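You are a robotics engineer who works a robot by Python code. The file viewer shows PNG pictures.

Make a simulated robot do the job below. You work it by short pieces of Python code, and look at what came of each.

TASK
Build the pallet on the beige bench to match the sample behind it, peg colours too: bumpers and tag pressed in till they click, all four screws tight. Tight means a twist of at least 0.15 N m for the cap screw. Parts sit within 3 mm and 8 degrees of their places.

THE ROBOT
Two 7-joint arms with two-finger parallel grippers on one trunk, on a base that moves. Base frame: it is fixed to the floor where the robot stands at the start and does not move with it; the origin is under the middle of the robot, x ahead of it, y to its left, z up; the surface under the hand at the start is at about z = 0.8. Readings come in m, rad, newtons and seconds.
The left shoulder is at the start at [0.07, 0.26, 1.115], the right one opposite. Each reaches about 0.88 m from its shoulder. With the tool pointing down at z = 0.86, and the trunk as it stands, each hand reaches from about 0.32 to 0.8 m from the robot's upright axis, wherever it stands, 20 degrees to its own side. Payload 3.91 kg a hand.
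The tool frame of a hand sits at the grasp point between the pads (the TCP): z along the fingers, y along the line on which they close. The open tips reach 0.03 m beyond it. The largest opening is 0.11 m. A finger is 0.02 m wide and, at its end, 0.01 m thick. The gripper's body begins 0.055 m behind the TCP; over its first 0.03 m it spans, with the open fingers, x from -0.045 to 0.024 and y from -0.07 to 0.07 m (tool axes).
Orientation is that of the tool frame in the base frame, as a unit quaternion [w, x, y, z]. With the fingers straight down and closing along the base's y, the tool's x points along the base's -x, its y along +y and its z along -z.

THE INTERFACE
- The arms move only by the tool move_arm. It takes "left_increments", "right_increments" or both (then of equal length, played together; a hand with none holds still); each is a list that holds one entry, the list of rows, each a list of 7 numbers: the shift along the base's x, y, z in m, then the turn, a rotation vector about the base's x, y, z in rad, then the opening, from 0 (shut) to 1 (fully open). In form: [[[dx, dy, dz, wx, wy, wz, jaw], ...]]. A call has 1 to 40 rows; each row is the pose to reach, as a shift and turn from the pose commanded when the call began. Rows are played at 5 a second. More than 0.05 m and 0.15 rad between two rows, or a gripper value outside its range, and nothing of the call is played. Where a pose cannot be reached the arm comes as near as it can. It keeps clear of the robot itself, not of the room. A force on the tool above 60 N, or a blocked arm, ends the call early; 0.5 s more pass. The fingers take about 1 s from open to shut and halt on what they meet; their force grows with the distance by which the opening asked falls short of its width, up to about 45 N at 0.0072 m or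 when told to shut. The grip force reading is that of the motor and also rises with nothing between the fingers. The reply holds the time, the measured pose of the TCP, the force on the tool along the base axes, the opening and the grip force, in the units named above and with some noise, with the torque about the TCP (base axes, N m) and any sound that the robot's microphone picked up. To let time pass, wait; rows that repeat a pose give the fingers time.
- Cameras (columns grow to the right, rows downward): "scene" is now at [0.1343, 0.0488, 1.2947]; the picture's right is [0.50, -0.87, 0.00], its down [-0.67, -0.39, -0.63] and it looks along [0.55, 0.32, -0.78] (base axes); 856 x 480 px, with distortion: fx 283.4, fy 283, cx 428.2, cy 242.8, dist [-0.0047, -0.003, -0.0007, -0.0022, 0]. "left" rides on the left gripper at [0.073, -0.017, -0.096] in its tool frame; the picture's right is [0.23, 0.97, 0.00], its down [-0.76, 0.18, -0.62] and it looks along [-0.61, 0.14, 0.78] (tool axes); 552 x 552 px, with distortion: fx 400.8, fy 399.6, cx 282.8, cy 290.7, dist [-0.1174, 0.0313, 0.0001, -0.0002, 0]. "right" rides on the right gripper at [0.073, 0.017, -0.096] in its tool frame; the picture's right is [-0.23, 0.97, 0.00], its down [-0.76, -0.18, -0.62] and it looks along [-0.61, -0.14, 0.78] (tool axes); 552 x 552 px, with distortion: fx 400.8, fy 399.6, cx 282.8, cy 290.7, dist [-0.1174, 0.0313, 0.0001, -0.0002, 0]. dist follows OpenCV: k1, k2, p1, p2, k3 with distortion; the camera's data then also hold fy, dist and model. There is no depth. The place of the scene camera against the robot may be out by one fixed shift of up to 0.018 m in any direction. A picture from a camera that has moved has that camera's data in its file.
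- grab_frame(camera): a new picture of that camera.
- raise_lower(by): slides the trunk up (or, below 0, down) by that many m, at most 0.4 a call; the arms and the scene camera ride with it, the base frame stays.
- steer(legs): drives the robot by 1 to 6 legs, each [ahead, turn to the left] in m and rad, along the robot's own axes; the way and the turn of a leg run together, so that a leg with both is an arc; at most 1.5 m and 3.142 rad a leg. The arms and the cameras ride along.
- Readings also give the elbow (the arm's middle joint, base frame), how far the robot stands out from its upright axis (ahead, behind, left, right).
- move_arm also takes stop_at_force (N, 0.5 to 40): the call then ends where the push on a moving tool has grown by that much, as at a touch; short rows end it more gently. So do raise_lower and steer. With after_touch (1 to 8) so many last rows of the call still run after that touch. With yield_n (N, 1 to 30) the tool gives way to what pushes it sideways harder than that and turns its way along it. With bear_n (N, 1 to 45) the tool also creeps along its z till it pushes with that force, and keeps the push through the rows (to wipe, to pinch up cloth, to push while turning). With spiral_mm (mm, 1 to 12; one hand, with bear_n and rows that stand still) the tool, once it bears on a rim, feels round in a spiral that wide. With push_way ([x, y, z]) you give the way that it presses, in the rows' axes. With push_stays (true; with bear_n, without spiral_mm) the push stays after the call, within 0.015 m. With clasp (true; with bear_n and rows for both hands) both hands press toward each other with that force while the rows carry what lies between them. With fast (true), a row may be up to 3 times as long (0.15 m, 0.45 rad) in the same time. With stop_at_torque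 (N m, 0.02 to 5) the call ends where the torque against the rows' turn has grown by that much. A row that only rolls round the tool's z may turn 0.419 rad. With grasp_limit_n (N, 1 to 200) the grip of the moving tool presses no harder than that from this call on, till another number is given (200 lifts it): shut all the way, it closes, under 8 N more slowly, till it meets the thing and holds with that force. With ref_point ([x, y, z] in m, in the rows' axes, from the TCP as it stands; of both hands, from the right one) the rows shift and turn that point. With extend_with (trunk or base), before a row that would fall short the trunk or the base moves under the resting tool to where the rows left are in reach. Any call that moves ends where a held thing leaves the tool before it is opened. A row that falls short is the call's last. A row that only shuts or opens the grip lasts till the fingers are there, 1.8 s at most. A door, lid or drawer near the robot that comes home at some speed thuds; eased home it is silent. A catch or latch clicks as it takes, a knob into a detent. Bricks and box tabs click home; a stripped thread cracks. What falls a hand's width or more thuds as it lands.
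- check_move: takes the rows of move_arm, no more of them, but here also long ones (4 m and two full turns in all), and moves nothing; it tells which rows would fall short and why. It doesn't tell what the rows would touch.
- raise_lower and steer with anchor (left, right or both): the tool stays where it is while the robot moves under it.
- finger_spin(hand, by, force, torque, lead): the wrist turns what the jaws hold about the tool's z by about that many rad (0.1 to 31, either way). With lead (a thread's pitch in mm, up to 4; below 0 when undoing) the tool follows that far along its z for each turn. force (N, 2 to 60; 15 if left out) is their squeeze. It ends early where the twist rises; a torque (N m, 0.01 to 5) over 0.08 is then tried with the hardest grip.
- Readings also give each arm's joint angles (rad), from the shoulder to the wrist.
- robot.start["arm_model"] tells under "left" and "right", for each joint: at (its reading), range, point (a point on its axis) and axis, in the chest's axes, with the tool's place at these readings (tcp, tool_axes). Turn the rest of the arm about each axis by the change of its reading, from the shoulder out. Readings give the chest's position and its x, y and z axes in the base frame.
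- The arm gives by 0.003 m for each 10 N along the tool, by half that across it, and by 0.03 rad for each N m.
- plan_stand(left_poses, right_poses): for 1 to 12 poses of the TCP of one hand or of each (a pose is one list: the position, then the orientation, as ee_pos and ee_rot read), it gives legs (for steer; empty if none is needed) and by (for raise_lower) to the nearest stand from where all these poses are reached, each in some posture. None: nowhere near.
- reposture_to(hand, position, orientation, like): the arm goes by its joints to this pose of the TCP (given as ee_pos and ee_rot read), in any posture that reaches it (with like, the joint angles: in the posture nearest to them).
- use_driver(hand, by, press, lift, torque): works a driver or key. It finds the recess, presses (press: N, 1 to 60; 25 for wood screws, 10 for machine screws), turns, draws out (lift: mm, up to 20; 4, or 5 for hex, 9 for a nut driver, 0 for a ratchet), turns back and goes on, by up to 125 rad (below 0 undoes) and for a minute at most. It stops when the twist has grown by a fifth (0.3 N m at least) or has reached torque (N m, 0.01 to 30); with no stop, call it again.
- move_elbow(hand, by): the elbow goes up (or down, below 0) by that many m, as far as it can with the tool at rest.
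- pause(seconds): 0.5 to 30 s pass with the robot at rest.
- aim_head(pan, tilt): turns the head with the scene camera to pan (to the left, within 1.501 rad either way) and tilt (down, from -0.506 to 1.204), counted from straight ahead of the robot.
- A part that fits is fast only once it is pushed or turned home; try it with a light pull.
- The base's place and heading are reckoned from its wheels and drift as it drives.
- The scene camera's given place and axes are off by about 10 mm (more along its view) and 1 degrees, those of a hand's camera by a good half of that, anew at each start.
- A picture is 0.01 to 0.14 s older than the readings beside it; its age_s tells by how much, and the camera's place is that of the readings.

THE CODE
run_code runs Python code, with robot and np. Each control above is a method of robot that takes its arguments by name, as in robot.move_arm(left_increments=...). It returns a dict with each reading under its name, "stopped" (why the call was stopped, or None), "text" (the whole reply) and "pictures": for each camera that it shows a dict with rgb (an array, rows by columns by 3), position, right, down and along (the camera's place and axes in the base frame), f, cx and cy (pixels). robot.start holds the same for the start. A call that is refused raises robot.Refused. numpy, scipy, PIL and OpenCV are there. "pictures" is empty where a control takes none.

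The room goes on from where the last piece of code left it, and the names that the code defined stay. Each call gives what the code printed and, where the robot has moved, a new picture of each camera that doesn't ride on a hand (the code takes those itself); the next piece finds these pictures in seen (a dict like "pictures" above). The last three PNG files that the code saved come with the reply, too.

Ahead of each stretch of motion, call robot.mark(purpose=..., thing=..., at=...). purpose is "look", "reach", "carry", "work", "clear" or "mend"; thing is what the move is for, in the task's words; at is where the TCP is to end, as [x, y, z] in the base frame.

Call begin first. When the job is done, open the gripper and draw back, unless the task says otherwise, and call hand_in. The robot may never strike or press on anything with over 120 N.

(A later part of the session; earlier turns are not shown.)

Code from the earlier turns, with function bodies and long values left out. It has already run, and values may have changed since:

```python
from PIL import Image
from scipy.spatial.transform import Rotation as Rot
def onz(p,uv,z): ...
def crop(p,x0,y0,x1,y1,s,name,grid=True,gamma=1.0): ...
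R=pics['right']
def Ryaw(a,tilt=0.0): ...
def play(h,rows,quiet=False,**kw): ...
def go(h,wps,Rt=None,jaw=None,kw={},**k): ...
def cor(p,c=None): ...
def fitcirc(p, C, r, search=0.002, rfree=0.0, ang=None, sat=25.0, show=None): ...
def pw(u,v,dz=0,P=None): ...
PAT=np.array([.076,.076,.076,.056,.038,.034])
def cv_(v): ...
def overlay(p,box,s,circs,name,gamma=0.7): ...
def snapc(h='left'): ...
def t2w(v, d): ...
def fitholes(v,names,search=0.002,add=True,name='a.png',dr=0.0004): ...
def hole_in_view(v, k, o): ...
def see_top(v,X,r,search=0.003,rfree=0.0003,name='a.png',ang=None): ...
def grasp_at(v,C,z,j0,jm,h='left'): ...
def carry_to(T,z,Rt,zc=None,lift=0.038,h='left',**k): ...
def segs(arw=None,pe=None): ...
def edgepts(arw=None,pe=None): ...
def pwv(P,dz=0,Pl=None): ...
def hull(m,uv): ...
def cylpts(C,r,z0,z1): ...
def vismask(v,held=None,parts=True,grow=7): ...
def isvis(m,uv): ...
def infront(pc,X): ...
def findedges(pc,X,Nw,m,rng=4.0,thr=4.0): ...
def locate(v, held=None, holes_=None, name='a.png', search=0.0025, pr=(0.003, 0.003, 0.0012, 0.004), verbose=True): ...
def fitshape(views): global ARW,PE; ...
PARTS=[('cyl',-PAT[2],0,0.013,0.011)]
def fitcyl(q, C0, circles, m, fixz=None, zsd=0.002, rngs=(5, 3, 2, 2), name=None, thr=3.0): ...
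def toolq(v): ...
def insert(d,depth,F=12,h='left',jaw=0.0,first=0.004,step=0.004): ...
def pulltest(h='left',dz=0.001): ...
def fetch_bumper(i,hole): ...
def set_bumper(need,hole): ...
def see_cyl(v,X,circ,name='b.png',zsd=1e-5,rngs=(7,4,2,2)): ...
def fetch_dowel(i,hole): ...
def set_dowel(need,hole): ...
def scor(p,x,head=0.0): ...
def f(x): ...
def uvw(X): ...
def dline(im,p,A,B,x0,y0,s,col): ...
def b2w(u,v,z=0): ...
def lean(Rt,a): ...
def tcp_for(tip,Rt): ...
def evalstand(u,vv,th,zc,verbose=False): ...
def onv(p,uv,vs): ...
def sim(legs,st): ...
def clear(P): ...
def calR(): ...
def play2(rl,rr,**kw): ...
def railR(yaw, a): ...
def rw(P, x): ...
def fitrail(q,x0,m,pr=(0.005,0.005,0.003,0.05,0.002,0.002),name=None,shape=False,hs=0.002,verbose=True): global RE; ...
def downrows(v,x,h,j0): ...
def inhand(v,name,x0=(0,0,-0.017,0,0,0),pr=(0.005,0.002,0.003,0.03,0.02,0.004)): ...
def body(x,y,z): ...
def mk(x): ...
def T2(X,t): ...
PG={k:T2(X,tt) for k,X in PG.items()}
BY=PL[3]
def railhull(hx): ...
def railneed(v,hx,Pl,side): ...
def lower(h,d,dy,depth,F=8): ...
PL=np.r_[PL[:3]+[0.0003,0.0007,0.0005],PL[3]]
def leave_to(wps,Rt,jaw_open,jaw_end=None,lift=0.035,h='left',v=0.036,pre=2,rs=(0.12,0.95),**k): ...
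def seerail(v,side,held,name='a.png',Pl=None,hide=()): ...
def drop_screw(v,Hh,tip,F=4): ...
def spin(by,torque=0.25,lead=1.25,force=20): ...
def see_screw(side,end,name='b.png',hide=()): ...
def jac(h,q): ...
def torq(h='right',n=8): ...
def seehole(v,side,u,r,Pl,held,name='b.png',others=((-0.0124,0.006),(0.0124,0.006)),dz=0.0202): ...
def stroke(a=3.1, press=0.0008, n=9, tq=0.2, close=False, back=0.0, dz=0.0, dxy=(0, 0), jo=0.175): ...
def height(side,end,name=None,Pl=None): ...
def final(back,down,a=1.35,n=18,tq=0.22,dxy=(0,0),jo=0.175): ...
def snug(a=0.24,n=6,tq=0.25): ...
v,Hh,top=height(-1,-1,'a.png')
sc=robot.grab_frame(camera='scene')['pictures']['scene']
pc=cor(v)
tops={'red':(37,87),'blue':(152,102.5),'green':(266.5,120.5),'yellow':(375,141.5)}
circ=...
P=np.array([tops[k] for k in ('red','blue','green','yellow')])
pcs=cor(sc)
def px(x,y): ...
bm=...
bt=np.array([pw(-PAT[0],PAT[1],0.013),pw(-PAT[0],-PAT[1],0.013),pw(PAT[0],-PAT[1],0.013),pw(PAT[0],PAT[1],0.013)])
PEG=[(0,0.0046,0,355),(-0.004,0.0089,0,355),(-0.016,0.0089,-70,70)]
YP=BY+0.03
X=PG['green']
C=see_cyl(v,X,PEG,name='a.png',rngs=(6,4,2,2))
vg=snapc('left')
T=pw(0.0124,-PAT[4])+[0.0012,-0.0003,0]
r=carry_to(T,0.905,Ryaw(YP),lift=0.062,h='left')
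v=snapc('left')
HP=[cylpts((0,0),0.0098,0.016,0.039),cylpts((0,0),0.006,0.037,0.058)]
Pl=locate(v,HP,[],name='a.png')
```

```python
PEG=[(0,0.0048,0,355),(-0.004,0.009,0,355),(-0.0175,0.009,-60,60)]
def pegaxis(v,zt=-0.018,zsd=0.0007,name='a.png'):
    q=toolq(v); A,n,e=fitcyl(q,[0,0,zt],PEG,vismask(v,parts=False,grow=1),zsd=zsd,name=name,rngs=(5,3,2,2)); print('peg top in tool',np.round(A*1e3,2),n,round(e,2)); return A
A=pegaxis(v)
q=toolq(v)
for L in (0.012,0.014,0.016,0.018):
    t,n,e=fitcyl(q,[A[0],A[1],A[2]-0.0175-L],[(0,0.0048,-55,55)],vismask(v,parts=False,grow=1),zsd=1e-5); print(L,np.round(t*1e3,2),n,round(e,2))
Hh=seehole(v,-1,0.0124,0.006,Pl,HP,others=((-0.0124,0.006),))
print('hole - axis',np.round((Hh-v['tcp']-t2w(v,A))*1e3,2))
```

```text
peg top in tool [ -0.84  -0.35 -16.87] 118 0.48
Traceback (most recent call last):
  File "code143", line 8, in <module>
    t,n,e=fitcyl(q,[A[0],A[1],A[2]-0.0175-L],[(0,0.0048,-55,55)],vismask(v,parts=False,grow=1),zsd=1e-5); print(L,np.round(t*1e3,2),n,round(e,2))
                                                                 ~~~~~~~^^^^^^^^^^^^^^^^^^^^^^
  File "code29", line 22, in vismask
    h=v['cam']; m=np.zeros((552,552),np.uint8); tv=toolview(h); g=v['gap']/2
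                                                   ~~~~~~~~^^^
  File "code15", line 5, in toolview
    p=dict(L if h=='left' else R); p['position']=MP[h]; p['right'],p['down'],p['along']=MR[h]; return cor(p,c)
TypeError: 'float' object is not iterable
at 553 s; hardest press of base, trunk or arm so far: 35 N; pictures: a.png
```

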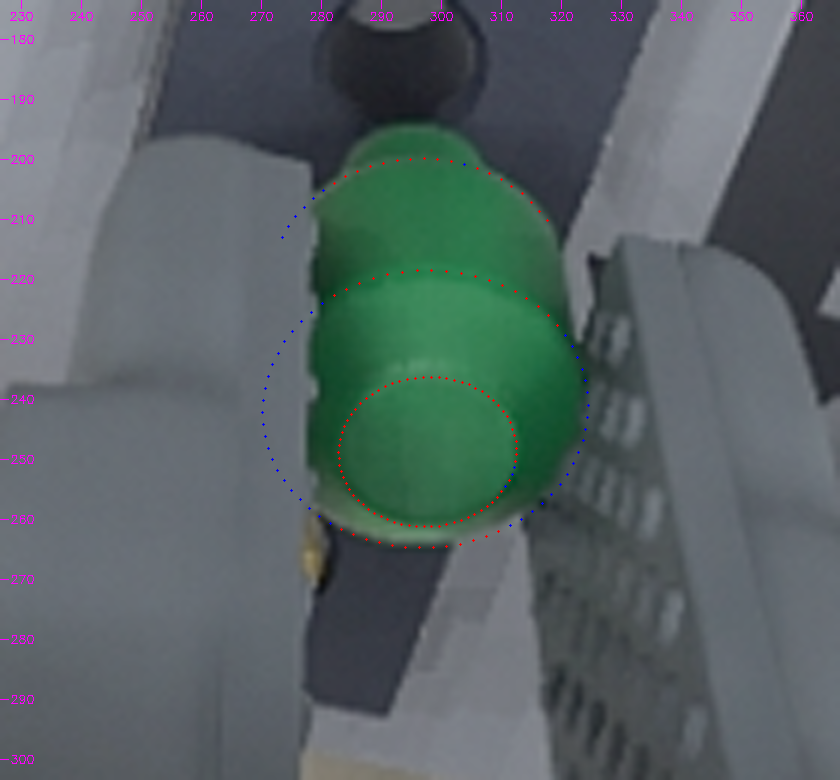

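```python
print([k for k in R.keys()], R.get('cam'))
L={k:v[k] for k in R.keys() if k in v}; L.pop('fimg',None); print(L.keys(),L.get('cam'))
A=pegaxis(v)
q=toolq(v)
for ln in (0.012,0.014,0.016,0.018):
    t,n,e=fitcyl(q,[A[0],A[1],A[2]-0.0175-ln],[(0,0.0048,-55,55)],vismask(v,parts=False,grow=1),zsd=1e-5); print(ln,np.round(t*1e3,2),n,round(e,2))
Hh=seehole(v,-1,0.0124,0.006,Pl,HP,others=((-0.0124,0.006),))
print('hole - axis',np.round((Hh-v['tcp']-t2w(v,A))*1e3,2))
```

```text
['position', 'right', 'down', 'along', 'f', 'cx', 'cy', 'fy', 'dist', 'model', 'age_s', 'rgb', 'cam', 'id', 'tag', 'tcp', 'Rt', 'gap', 'raw'] right
dict_keys(['position', 'right', 'down', 'along', 'f', 'cx', 'cy', 'fy', 'dist', 'model', 'age_s', 'rgb', 'cam', 'id', 'tag', 'tcp', 'Rt', 'gap', 'raw']) left
peg top in tool [ -0.84  -0.35 -16.87] 118 0.48
0.012 [ -1.66  -0.6  -46.37] 23 0.02
0.014 [ -0.77  -0.33 -48.37] 23 0.05
0.016 [ 1.100e-01 -5.000e-02 -5.037e+01] 23 0.12
0.018 [  0.98   0.22 -52.37] 23 0.22
hole -0.0124 off mm [0.69 0.37 0.  ] 0.72
target off mm [0.48 0.27 0.  ] 0.73
hole - axis [ -1.13  -0.79 -49.33]
at 553 s; hardest press of base, trunk or arm so far: 35 N; pictures: a.png, b.png
```

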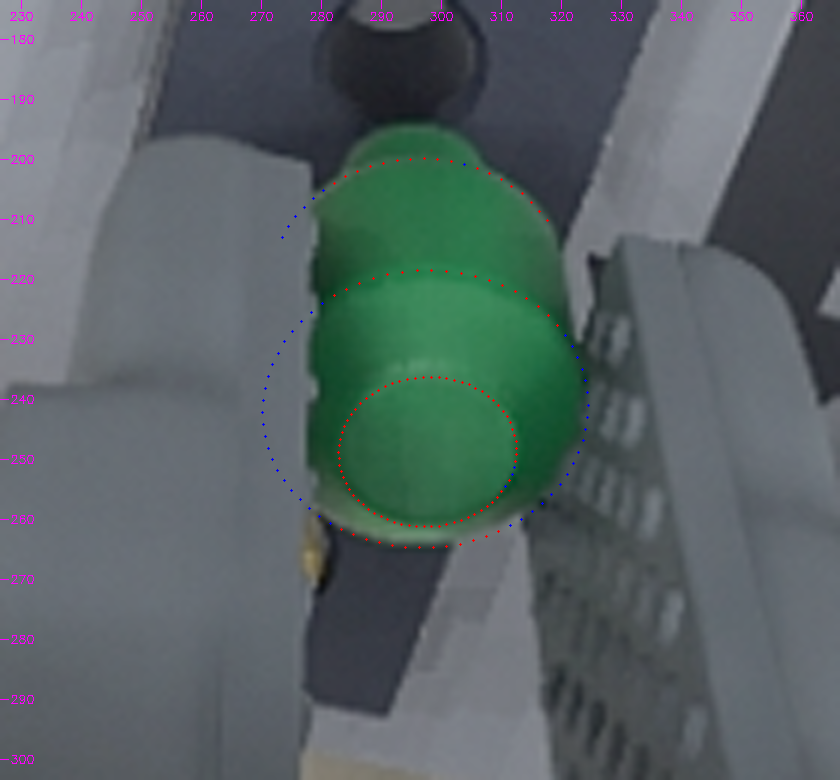

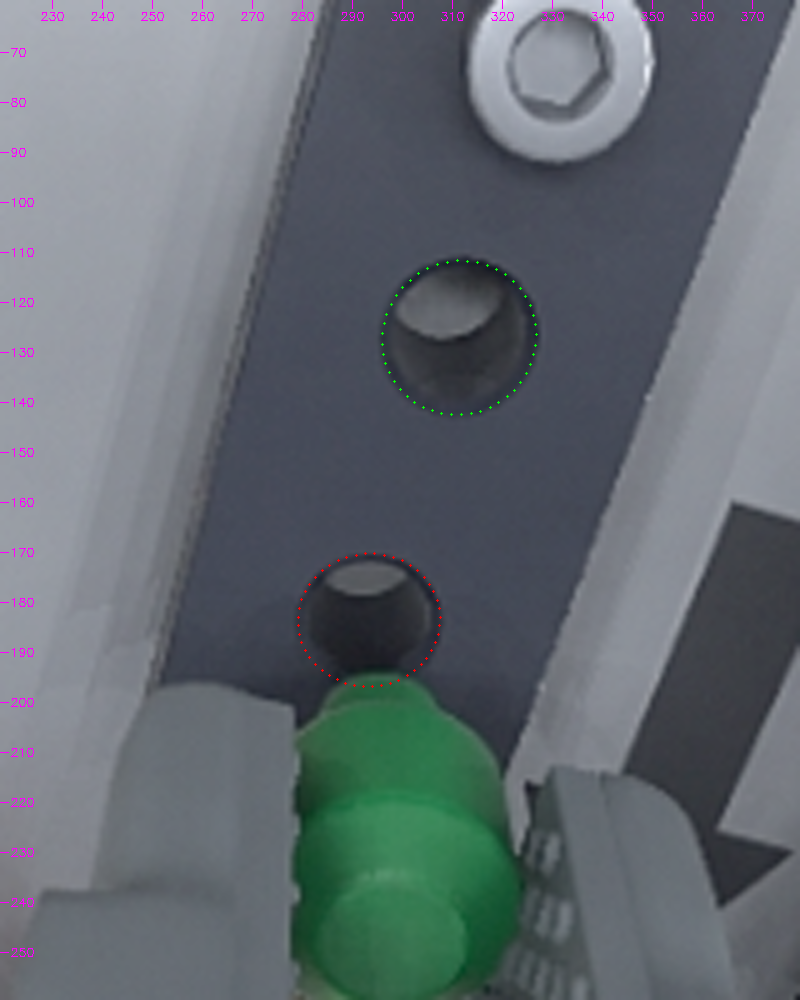

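```python
def setpeg(v,Hh,A,F=8):
    d=Hh-v['tcp']-t2w(v,A); depth=-d[2]-0.0175; print('shift',np.round(d[:2]*1e3,2),'depth',round(depth*1e3,1))
    zs=[0.003]
    while zs[-1]<depth+0.003-1e-6: zs.append(min(depth+0.003,zs[-1]+0.004))
    r=play('left',[[float(d[0]),float(d[1]),-float(z),0,0,0,0] for z in zs],stop_at_force=F)
    print('went down',round((v['tcp'][2]-r['left_ee_pos'][2])*1e3,1)); return r
robot.mark(purpose='carry',thing='green peg',at=[float(Hh[0]),float(Hh[1]),0.8737])
r=setpeg(v,Hh,A)
v=snapc('left'); crop(v,200,110,400,310,5,'a.png',gamma=0.7); A2=pegaxis(v,A[2],name='b.png')
Pl=locate(v,HP,[],name=None); print('peg top above rail',round((v['tcp'][2]+A2[2]-Pl[2]-0.0202)*1e3,2))
```

```text
shift [-1.13 -0.79] depth 31.8
left t 555.4 pos [0.4004, 0.3297, 0.8769] ypr [12.63  0.14  0.22] F [-0.1, 0.4, -0.8] T [0.02, -0.02, -0.01] gap 0.0165 gf 44.9 | stopped: stopped in row 9 (left hand): the force on the tool changed by as much as was asked; the commanded pose now lies on the row's line, as far along as the tool got ["left joints allow a turn about the tool's z of: [6.109, -1.396]", 'hardest press of base, trunk or arm so far: 35 N', 'stops so far: 2', "stopped in row 9 (left hand): the force on the tool changed by as much as was asked; the commanded pose now lies on the row's line, as far along as the tool got"]
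went down 28.5
peg top in tool [ -0.64  -0.26 -17.16] 113 0.4
plate-PL mm [-0.6  -1.77  1.25] deg -0.29 sd [0.19 0.13 0.27] edges 62 []
peg top above rail 18.63
at 555 s; hardest press of base, trunk or arm so far: 35 N; pictures: scene, a.png, b.png
```

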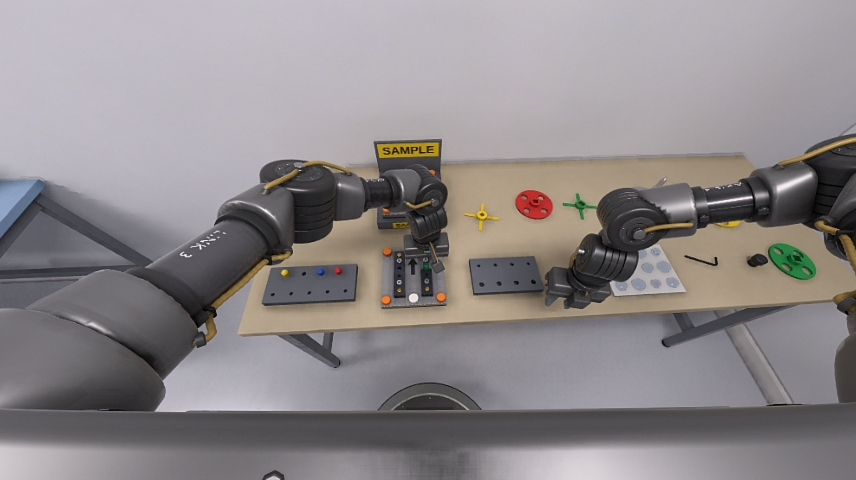

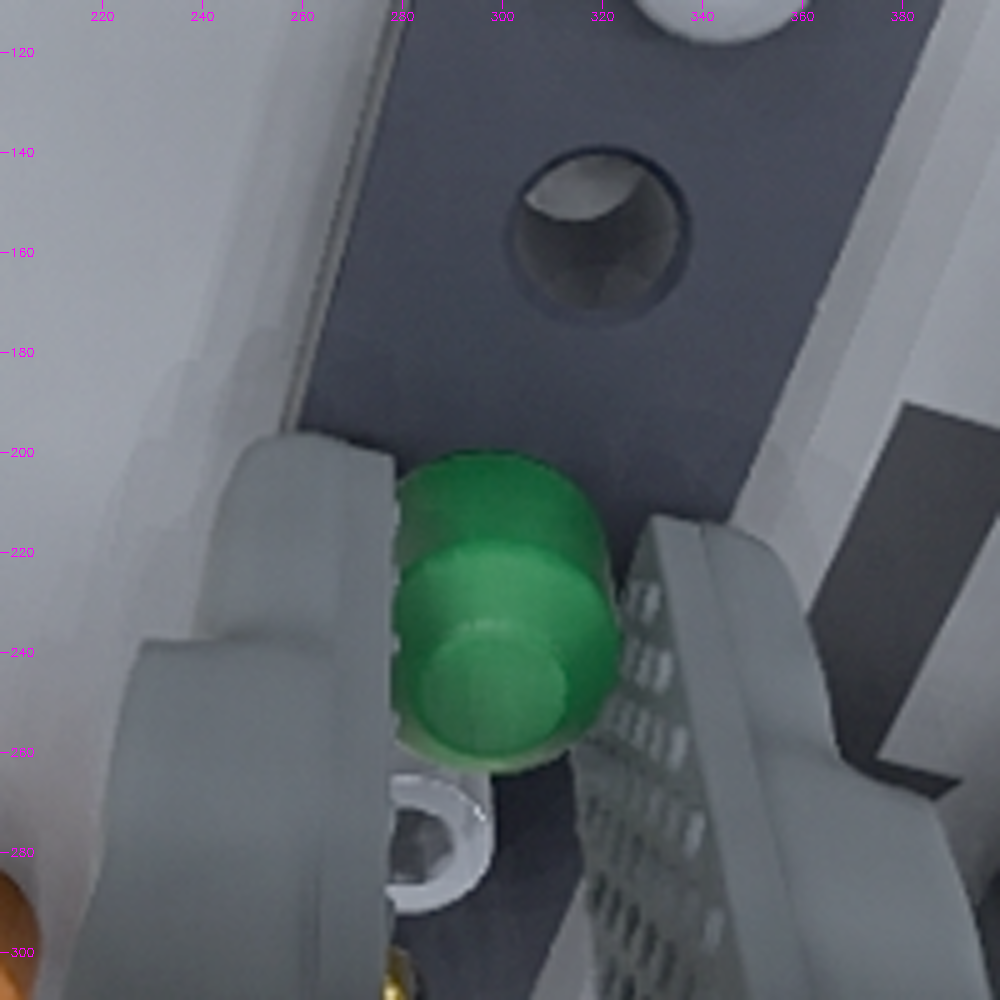

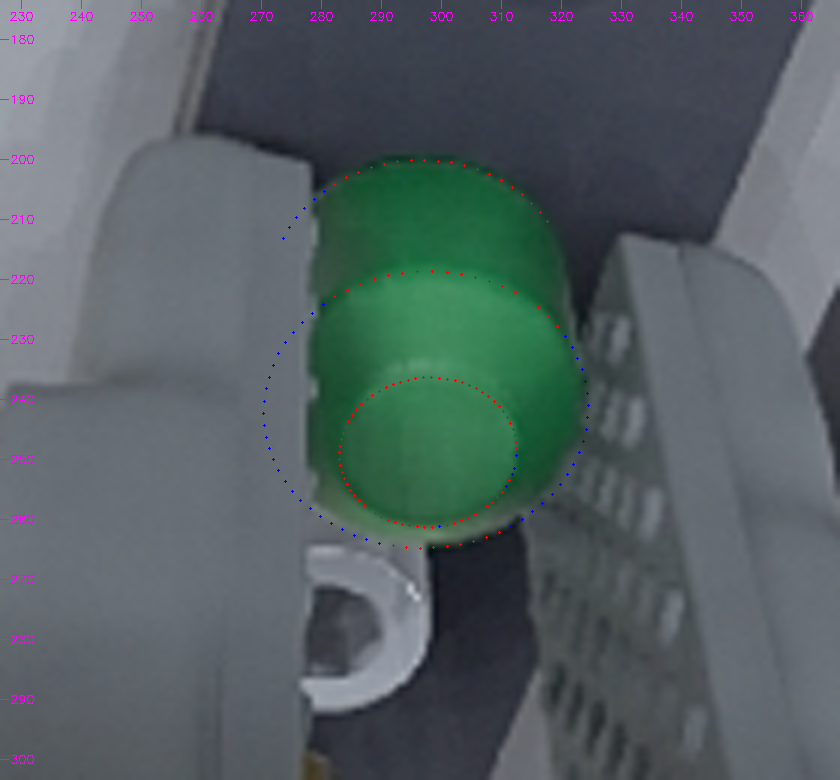

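```python
robot.mark(purpose='work',thing='green peg',at=[0.4004,0.3297,0.875])
r=play('left',[[0,0,-0.0025,0,0,0,0]]*3)
v=snapc('left'); A2=pegaxis(v,A[2],name='b.png'); Pl=locate(v,HP,[],name=None); print('peg top above rail',round((v['tcp'][2]+A2[2]-Pl[2]-0.0202)*1e3,2))
if r['left_contact_force'][2]>3:
    X=PG['red']+[0.0005,0,0]
    robot.mark(purpose='reach',thing='red peg',at=[float(X[0]),float(X[1]),0.878])
    r=leave_to([(X[0],X[1],0.908),(X[0],X[1],0.878)],Ryaw(YP),0.24,0.29,lift=0.036,h='left')
    v=snapc('left'); C=see_cyl(v,X+[0,0,0.0008],PEG,name='a.png',rngs=(6,4,2,2))
```

```text
left t 556.1 pos [0.4003, 0.3297, 0.8768] ypr [1.263e+01 1.000e-02 1.100e-01] F [-1.1, 1.5, 7.6] T [-0.01, 0.01, 0.02] gap 0.0165 gf 45.2 | stopped: None ["left joints allow a turn about the tool's z of: [6.109, -1.396]", 'hardest press of base, trunk or arm so far: 35 N', 'stops so far: 2']
peg top in tool [ -0.55  -0.19 -17.28] 113 0.42
plate-PL mm [-0.59 -1.83  1.14] deg -0.33 sd [0.19 0.13 0.27] edges 62 []
peg top above rail 18.52
left t 560.8 pos [0.3607, 0.5819, 0.8763] ypr [12.74 -0.08  0.35] F [0.3, 0.8, 1.1] T [0.02, 0.02, 0.01] gap 0.0315 gf 0.0 | stopped: None ["left joints allow a turn about the tool's z of: [5.76, -0.698]", 'hardest press of base, trunk or arm so far: 35 N', 'stops so far: 2']
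part [0.3598 0.5812 0.8378] 169 0.49 from tcp [ -0.86  -0.74 -38.5 ]
at 561 s; hardest press of base, trunk or arm so far: 35 N; pictures: scene, b.png, a.png
```

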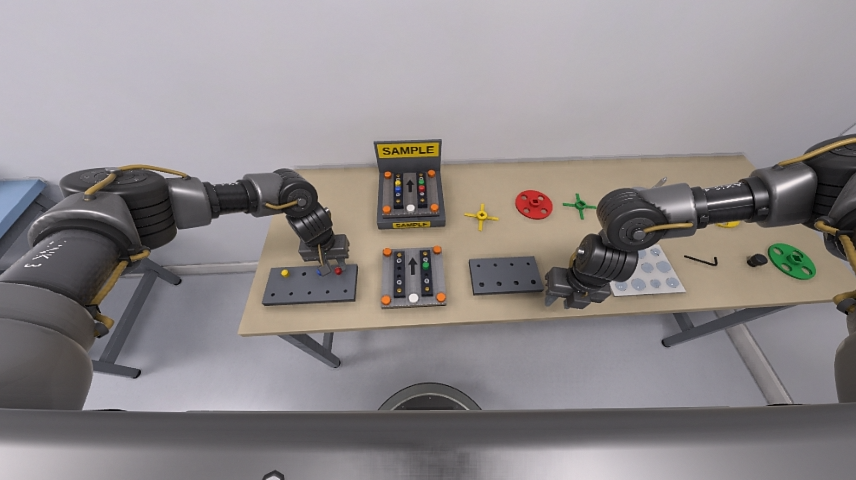

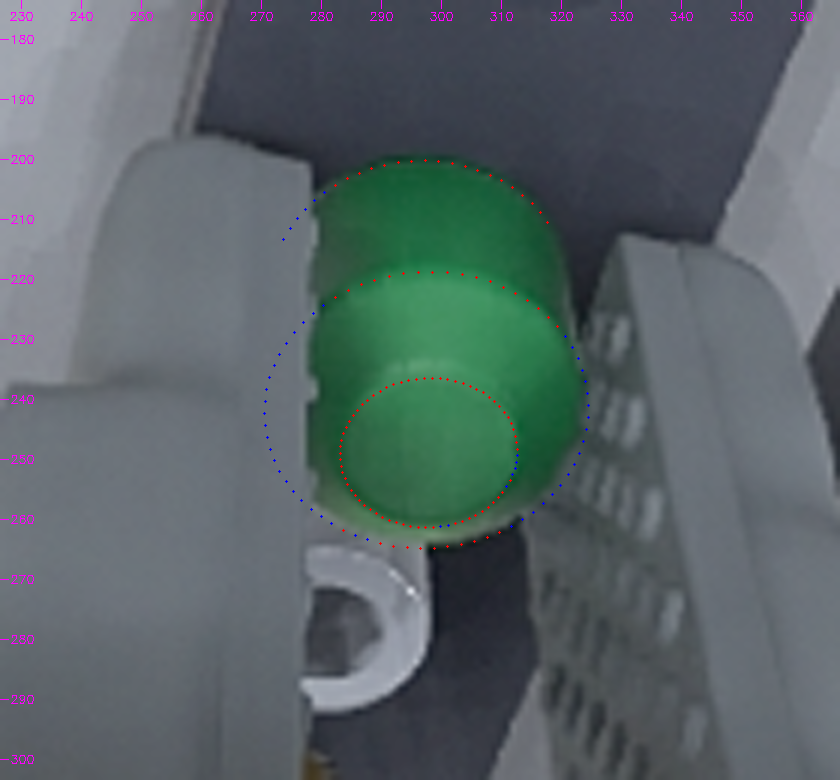

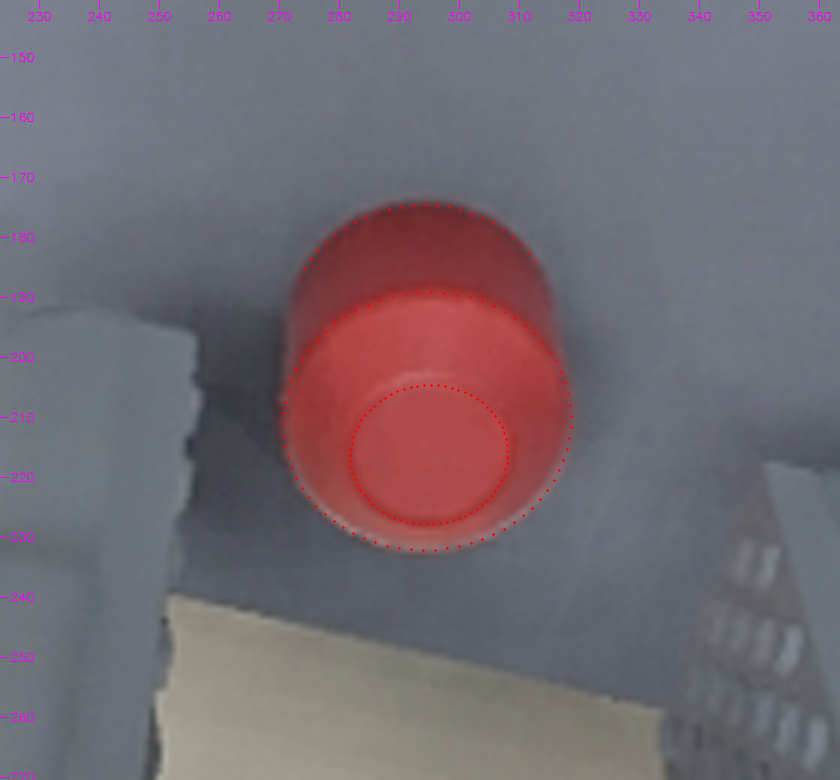

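```python
PARTS.append(('cyl',0.0124,-PAT[4],0.0095,0.039))
robot.mark(purpose='reach',thing='red peg',at=[float(C[0]),float(C[1]),0.8555])
r=grasp_at(v,C,0.8553,0.29,0.22,h='left')
assert 0.013<r['left_finger_gap']<0.020
T=pw(-0.0124,-PAT[4])+[0.0,-0.0012,0]
robot.mark(purpose='carry',thing='red peg',at=[float(T[0]),float(T[1]),0.898])
r=carry_to(T,0.898,Ryaw(YP+0.05),lift=0.062,h='left')
print(r['left_joint angles'])
v=snapc('left')
Pl=locate(v,HP,[],name=None)
A=pegaxis(v,-0.0172)
Hh=seehole(v,-1,-0.0124,0.006,Pl,HP,others=())
print('hole - axis',np.round((Hh-v['tcp']-t2w(v,A))*1e3,2))
crop(v,0,0,552,420,2,'c.png',gamma=0.7)
```

```text
left t 562.6 pos [0.3586, 0.5804, 0.8551] ypr [12.74 -0.08  0.35] F [0.6, 1.2, 1.2] T [-0.02, -0.02, 0.0] gap 0.0164 gf 44.9 | stopped: None ["left joints allow a turn about the tool's z of: [5.76, -0.698]", 'hardest press of base, trunk or arm so far: 35 N', 'stops so far: 2']
left t 565.7 pos [0.3756, 0.324, 0.8957] ypr [15.17 -0.1   0.13] F [0.5, 0.6, -0.7] T [0.02, 0.0, -0.01] gap 0.0164 gf 45.6 | stopped: None ["left joints allow a turn about the tool's z of: [6.283, -0.175]", 'hardest press of base, trunk or arm so far: 35 N', 'stops so far: 2']
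[1.18, -0.021, -1.784, 1.176, -1.23, -0.284, 2.892]
plate-PL mm [-0.56 -1.71 -0.03] deg -0.2 sd [0.19 0.14 0.3 ] edges 68 []
peg top in tool [ -0.52  -0.49 -14.19] 103 0.48
target off mm [0.2  0.56 0.  ] 0.59
hole - axis [ -0.33   2.1  -41.68]
at 566 s; hardest press of base, trunk or arm so far: 35 N; pictures: scene, a.png, b.png, c.png
```

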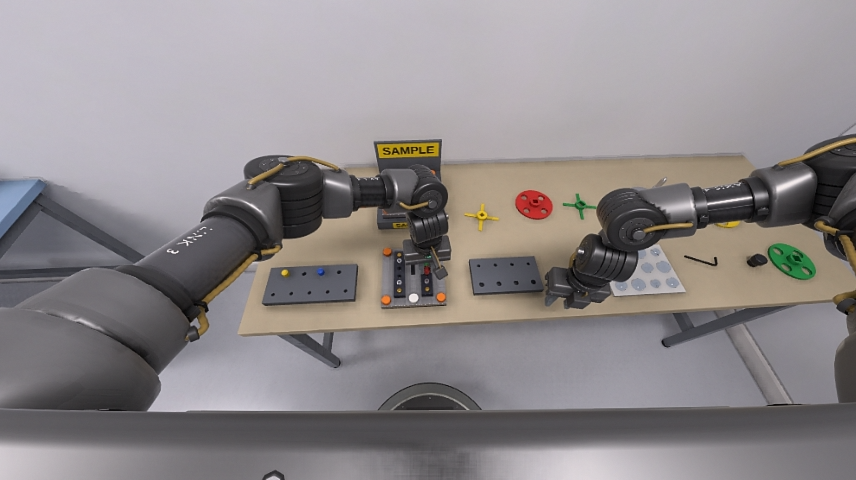

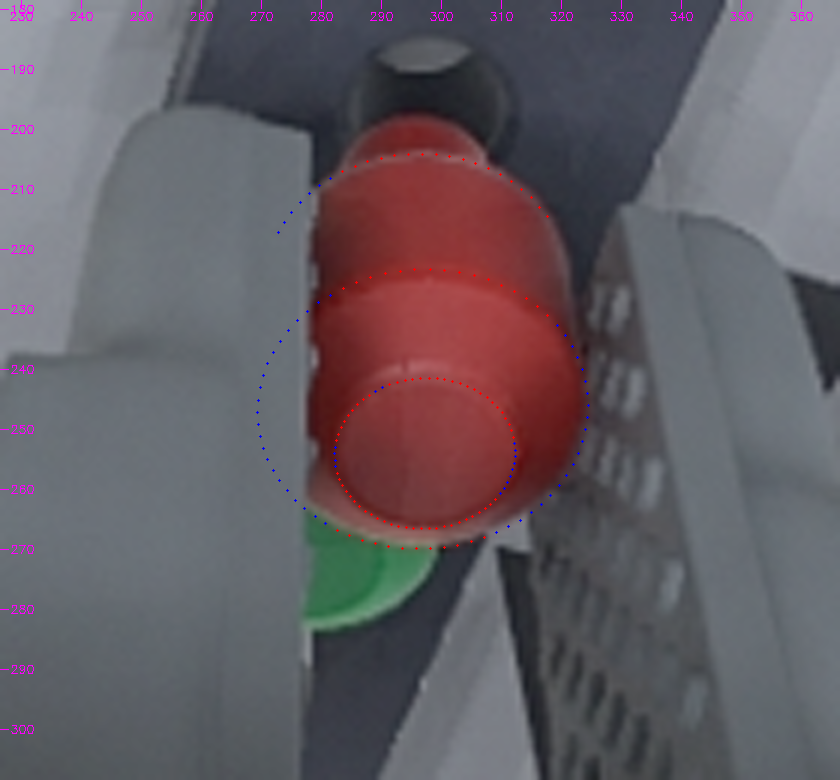

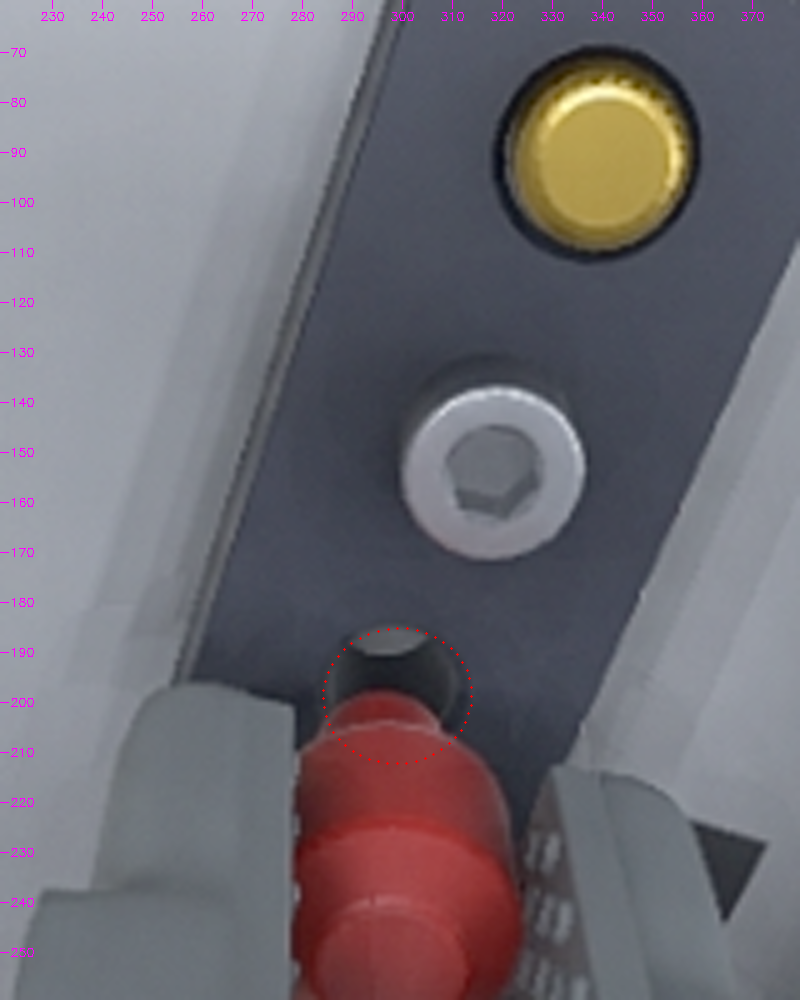

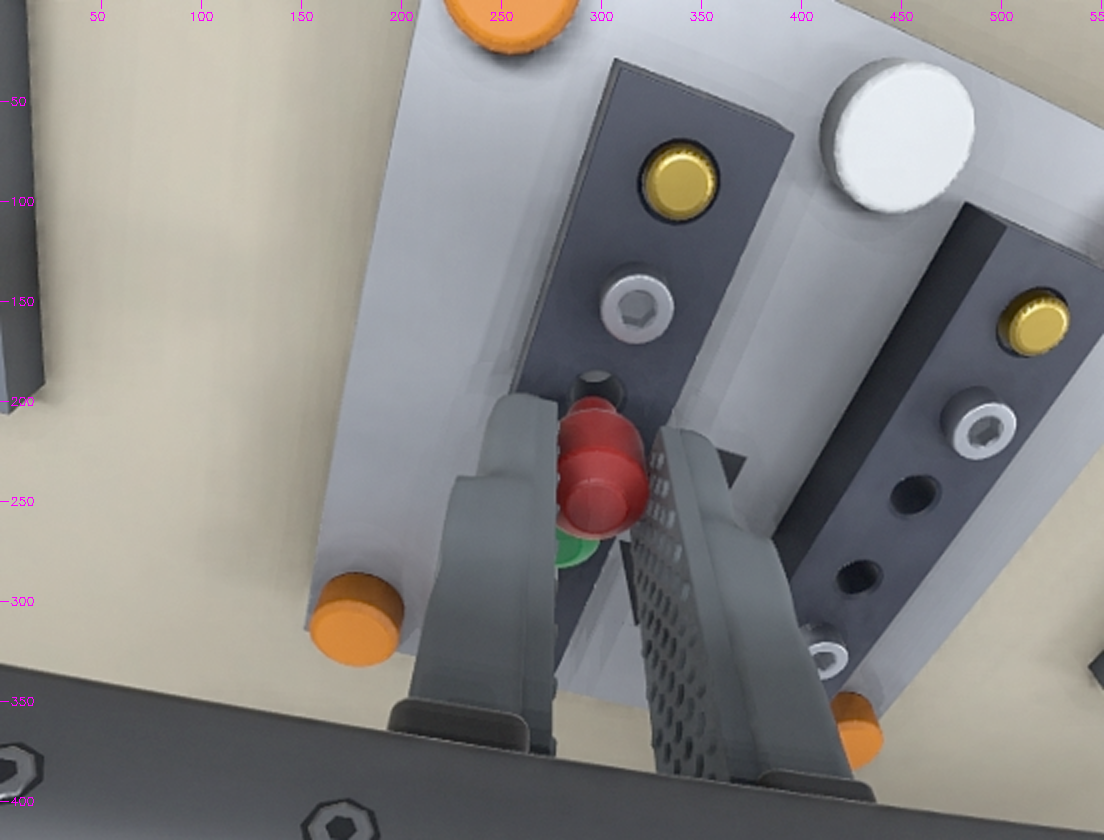

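```python
A=pegaxis(v,-0.0158,zsd=1e-5)
robot.mark(purpose='carry',thing='red peg',at=[float(Hh[0]),float(Hh[1]),0.874])
r=setpeg(v,Hh,A)
v=snapc('left'); crop(v,200,110,400,310,5,'a.png',gamma=0.7); A2=pegaxis(v,A[2],name='b.png')
Pl=locate(v,HP,[],name=None); print('peg top above rail',round((v['tcp'][2]+A2[2]-Pl[2]-0.0202)*1e3,2))
```

```text
peg top in tool [  0.53  -0.19 -15.8 ] 108 0.51
shift [-1.27  1.53] depth 22.6
left t 568.2 pos [0.3765, 0.3264, 0.8727] ypr [15.17  0.08 -0.24] F [0.2, -0.3, -0.3] T [0.02, 0.01, -0.01] gap 0.0164 gf 44.7 | stopped: stopped in row 7 (left hand): the force on the tool changed by as much as was asked; the commanded pose now lies on the row's line, as far along as the tool got ["left joints allow a turn about the tool's z of: [6.283, -0.524]", 'hardest press of base, trunk or arm so far: 35 N', 'stops so far: 2', "stopped in row 7 (left hand): the force on the tool changed by as much as was asked; the commanded pose now lies on the row's line, as far along as the tool got"]
went down 23.0
peg top in tool [ -0.05  -0.29 -14.86] 107 0.33
plate-PL mm [ 0.71 -0.97 -0.09] deg -0.27 sd [0.2  0.14 0.32] edges 54 []
peg top above rail 18.07
at 568 s; hardest press of base, trunk or arm so far: 35 N; pictures: scene, a.png, b.png
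```

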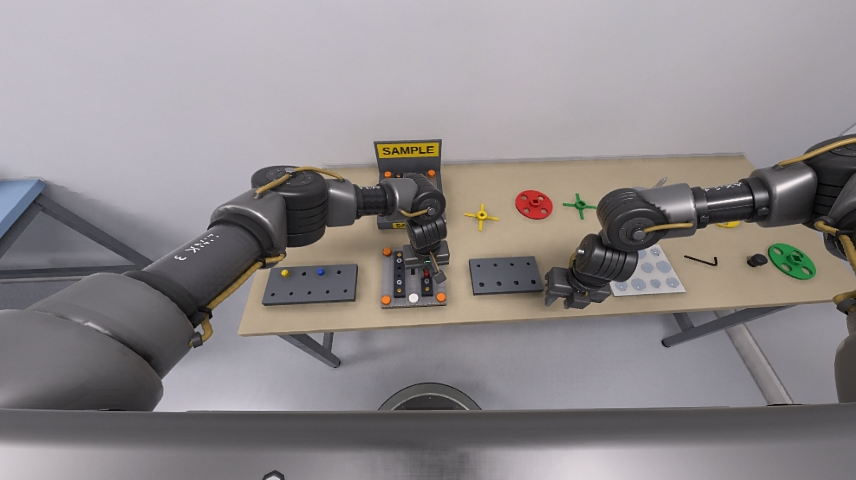

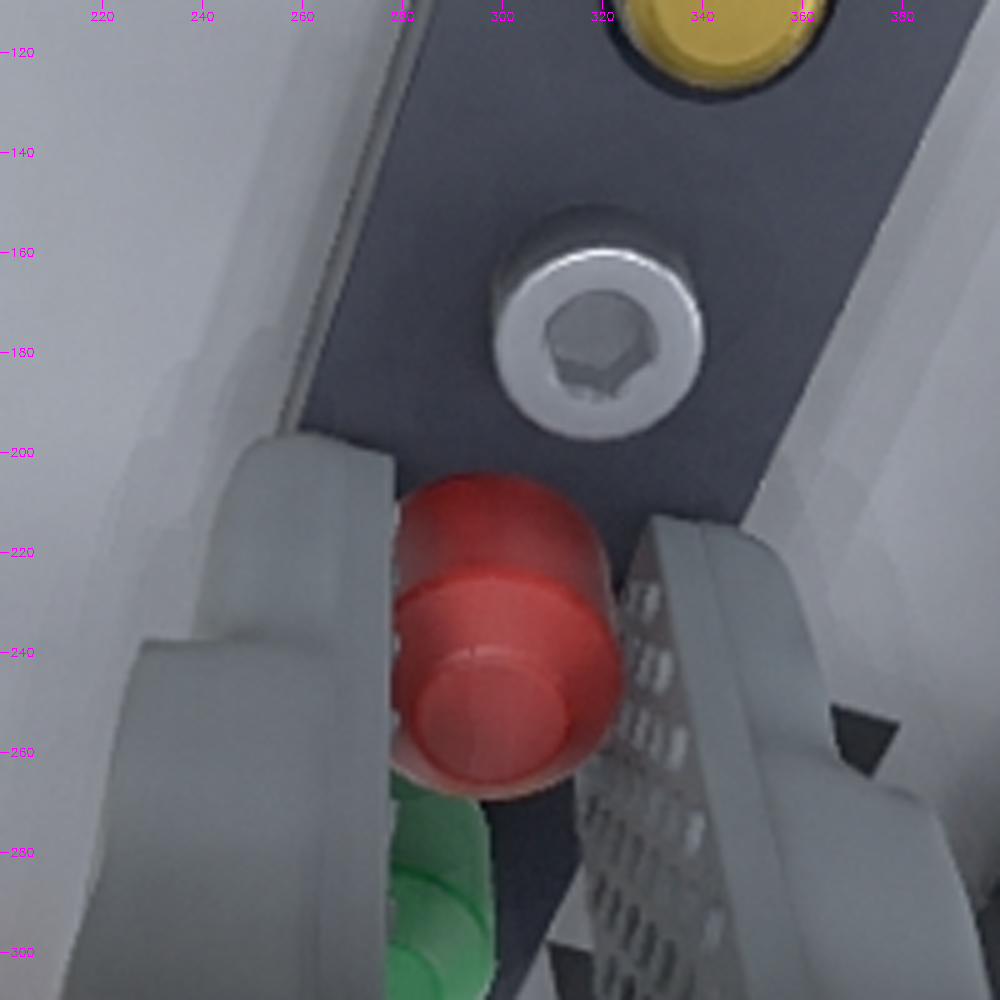

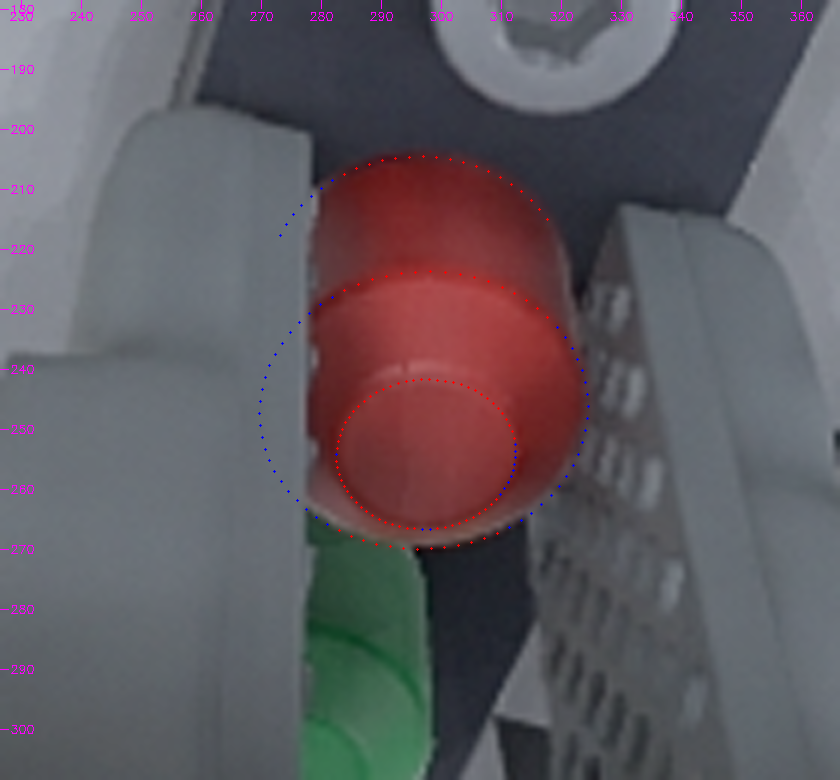

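```python
PARTS.append(('cyl',-0.0124,-PAT[4],0.0095,0.039))
YP=BY-0.02
X=PG['yellow']+[0.0,0,0]
robot.mark(purpose='reach',thing='yellow peg',at=[float(X[0]),float(X[1]),0.879])
r=leave_to([(X[0],X[1],0.910),(X[0],X[1],0.879)],Ryaw(YP),0.24,0.29,lift=0.04,h='left')
v=snapc('left'); C=see_cyl(v,X+[0,0,0.0012],PEG,name='a.png',rngs=(6,4,2,2),zsd=0.001)
```

```text
left t 572.7 pos [0.3319, 0.7282, 0.8802] ypr [ 9.4   0.09 -0.35] F [0.0, 0.0, -0.2] T [0.03, 0.01, -0.02] gap 0.0313 gf 0.0 | stopped: None ["left joints allow a turn about the tool's z of: [5.411, -1.047]", 'hardest press of base, trunk or arm so far: 35 N', 'stops so far: 2']
part [0.3321 0.7276 0.8379] 169 0.25 from tcp [  0.19  -0.62 -42.27]
at 573 s; hardest press of base, trunk or arm so far: 35 N; pictures: scene, a.png
```

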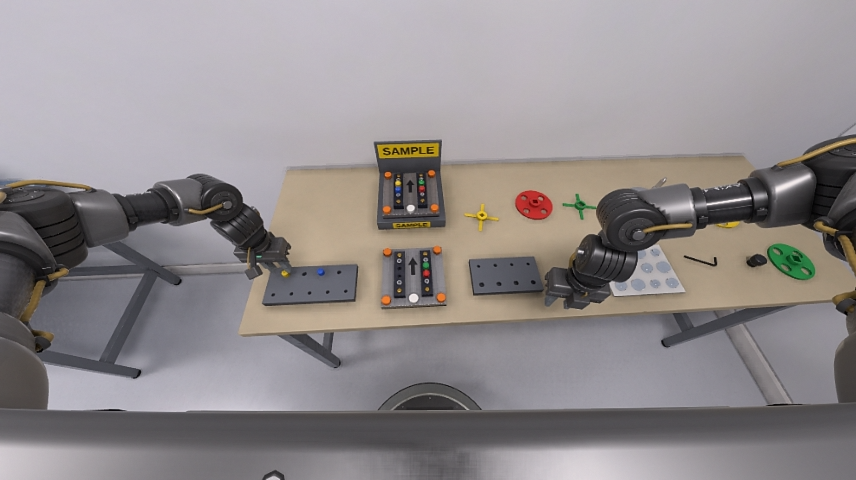

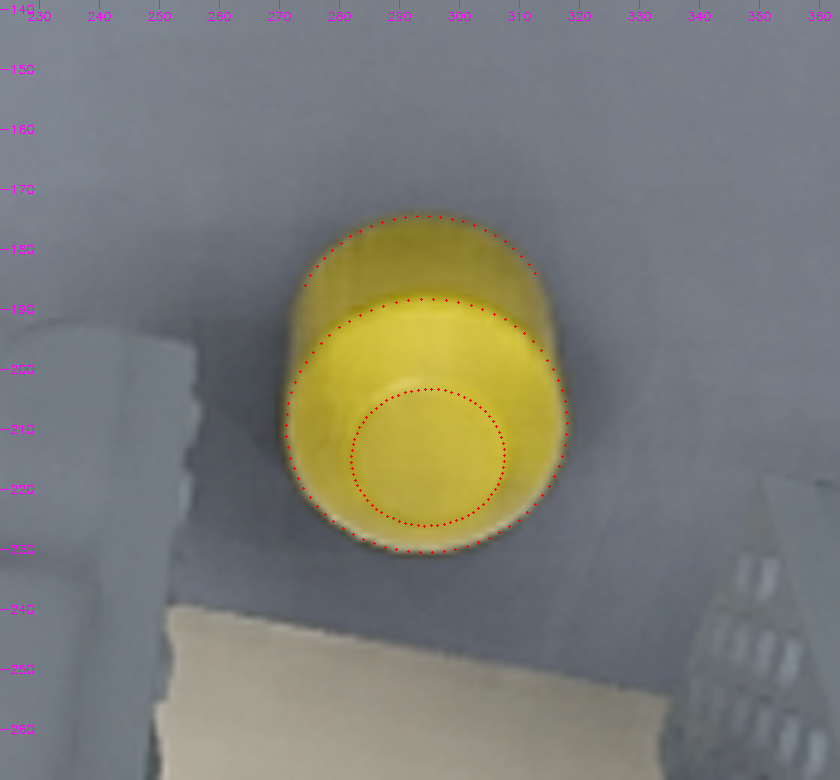

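```python
robot.mark(purpose='reach',thing='yellow peg',at=[float(C[0]),float(C[1]),0.856])
r=grasp_at(v,C,C[2]+0.018,0.29,0.22,h='left')
assert 0.013<r['left_finger_gap']<0.020
T=pw(0.0124,PAT[4])+[0.0003,-0.0008,0]
robot.mark(purpose='carry',thing='yellow peg',at=[float(T[0]),float(T[1]),0.901])
r=carry_to(T,0.901,Ryaw(YP),lift=0.060,h='left')
print(r['left_joint angles'])
v=snapc('left')
Pl=locate(v,HP,[],name=None)
A=pegaxis(v,-0.0175,zsd=0.0004)
Hh=seehole(v,+1,0.0124,0.006,Pl,HP,others=((-0.0124,0.006),))
print('hole - axis',np.round((Hh-v['tcp']-t2w(v,A))*1e3,2))
```

```text
left t 574.6 pos [0.3309, 0.7263, 0.8558] ypr [ 9.52  0.09 -0.35] F [-0.2, 0.0, 0.9] T [0.01, 0.01, -0.03] gap 0.0162 gf 45.5 | stopped: None ["left joints allow a turn about the tool's z of: [5.411, -1.047]", 'hardest press of base, trunk or arm so far: 35 N', 'stops so far: 2']
left t 578.2 pos [0.3865, 0.4074, 0.8997] ypr [9.64 0.25 0.21] F [-0.5, 0.1, -0.2] T [0.01, 0.0, -0.05] gap 0.0162 gf 44.9 | stopped: None ["left joints allow a turn about the tool's z of: [6.109, -0.349]", 'hardest press of base, trunk or arm so far: 35 N', 'stops so far: 2']
[1.204, 0.159, -1.78, 1.276, -1.216, -0.269, 2.71]
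plate-PL mm [-0.53 -0.04  0.6 ] deg -0.08 sd [0.2  0.09 0.32] edges 122 []
peg top in tool [  0.08  -0.39 -15.56] 101 0.27
hole -0.0124 off mm [0.61 0.42 0.  ] 0.68
target off mm [0.31 0.24 0.  ] 0.69
hole - axis [ -1.22  -1.15 -43.68]
at 578 s; hardest press of base, trunk or arm so far: 35 N; pictures: scene, a.png, b.png
```

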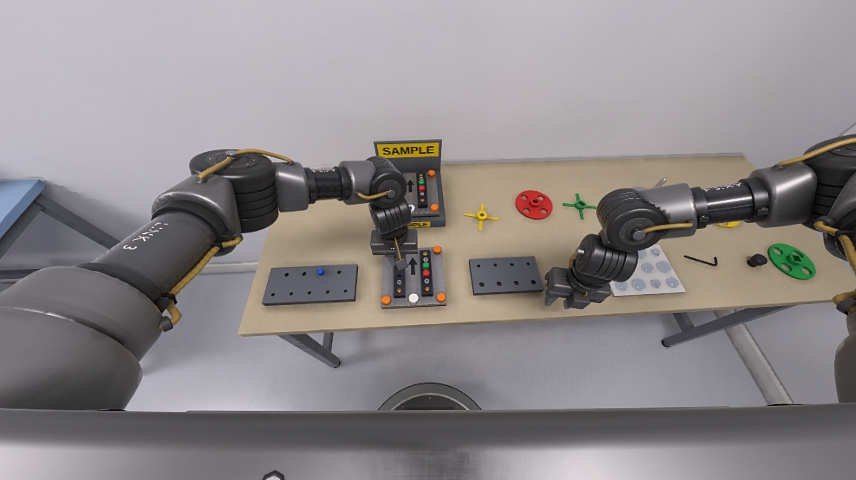

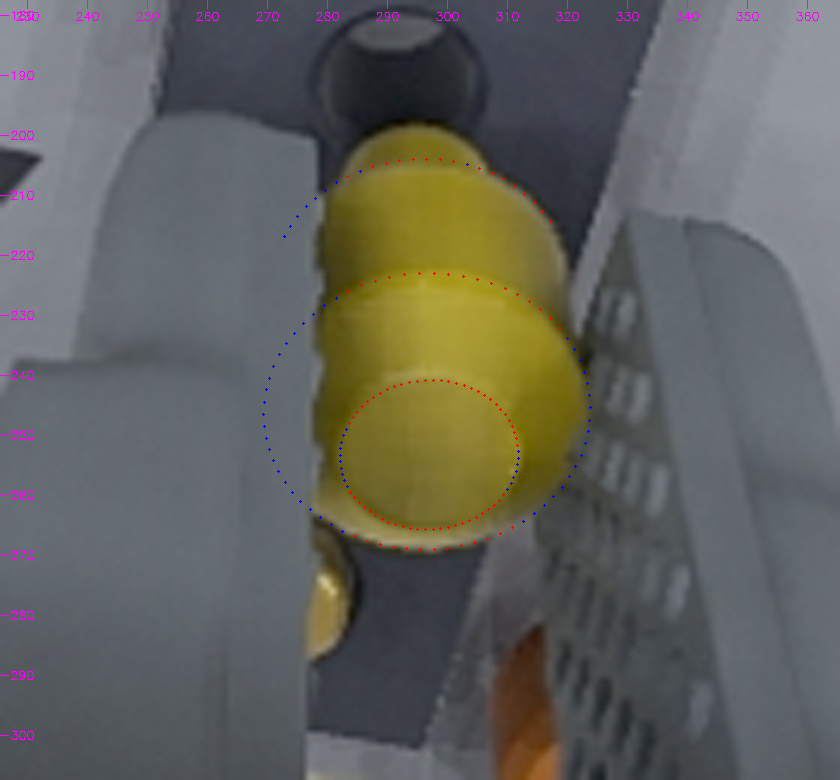

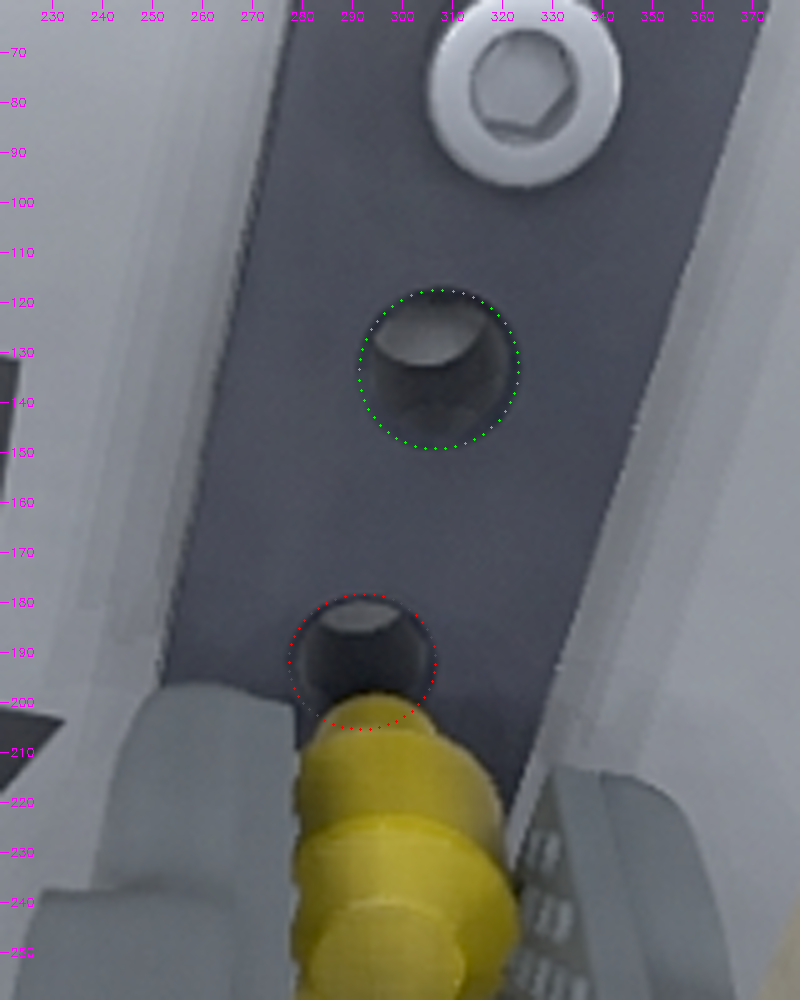

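```python
robot.mark(purpose='carry',thing='yellow peg',at=[float(Hh[0]),float(Hh[1]),0.874])
r=setpeg(v,Hh,A)
v=snapc('left'); crop(v,200,110,400,310,5,'a.png',gamma=0.7); A2=pegaxis(v,A[2],name=None)
Pl=locate(v,HP,[],name=None); hp=(v['tcp'][2]+A2[2]-Pl[2]-0.0202)*1e3; print('peg top above rail',round(hp,2))
```

```text
shift [-1.22 -1.15] depth 26.2
left t 580.6 pos [0.3856, 0.4048, 0.8744] ypr [9.64 0.36 0.2 ] F [-0.2, 0.1, -0.7] T [0.02, -0.02, -0.01] gap 0.0162 gf 45.1 | stopped: stopped in row 8 (left hand): the force on the tool changed by as much as was asked; the commanded pose now lies on the row's line, as far along as the tool got ["left joints allow a turn about the tool's z of: [6.109, -0.524]", 'hardest press of base, trunk or arm so far: 35 N', 'stops so far: 2', "stopped in row 8 (left hand): the force on the tool changed by as much as was asked; the commanded pose now lies on the row's line, as far along as the tool got"]
went down 25.3
peg top in tool [  0.3   -0.36 -15.8 ] 101 0.25
plate-PL mm [-0.58 -1.22  0.51] deg -0.11 sd [0.2  0.09 0.31] edges 94 []
peg top above rail 18.23
at 581 s; hardest press of base, trunk or arm so far: 35 N; pictures: scene, a.png
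```

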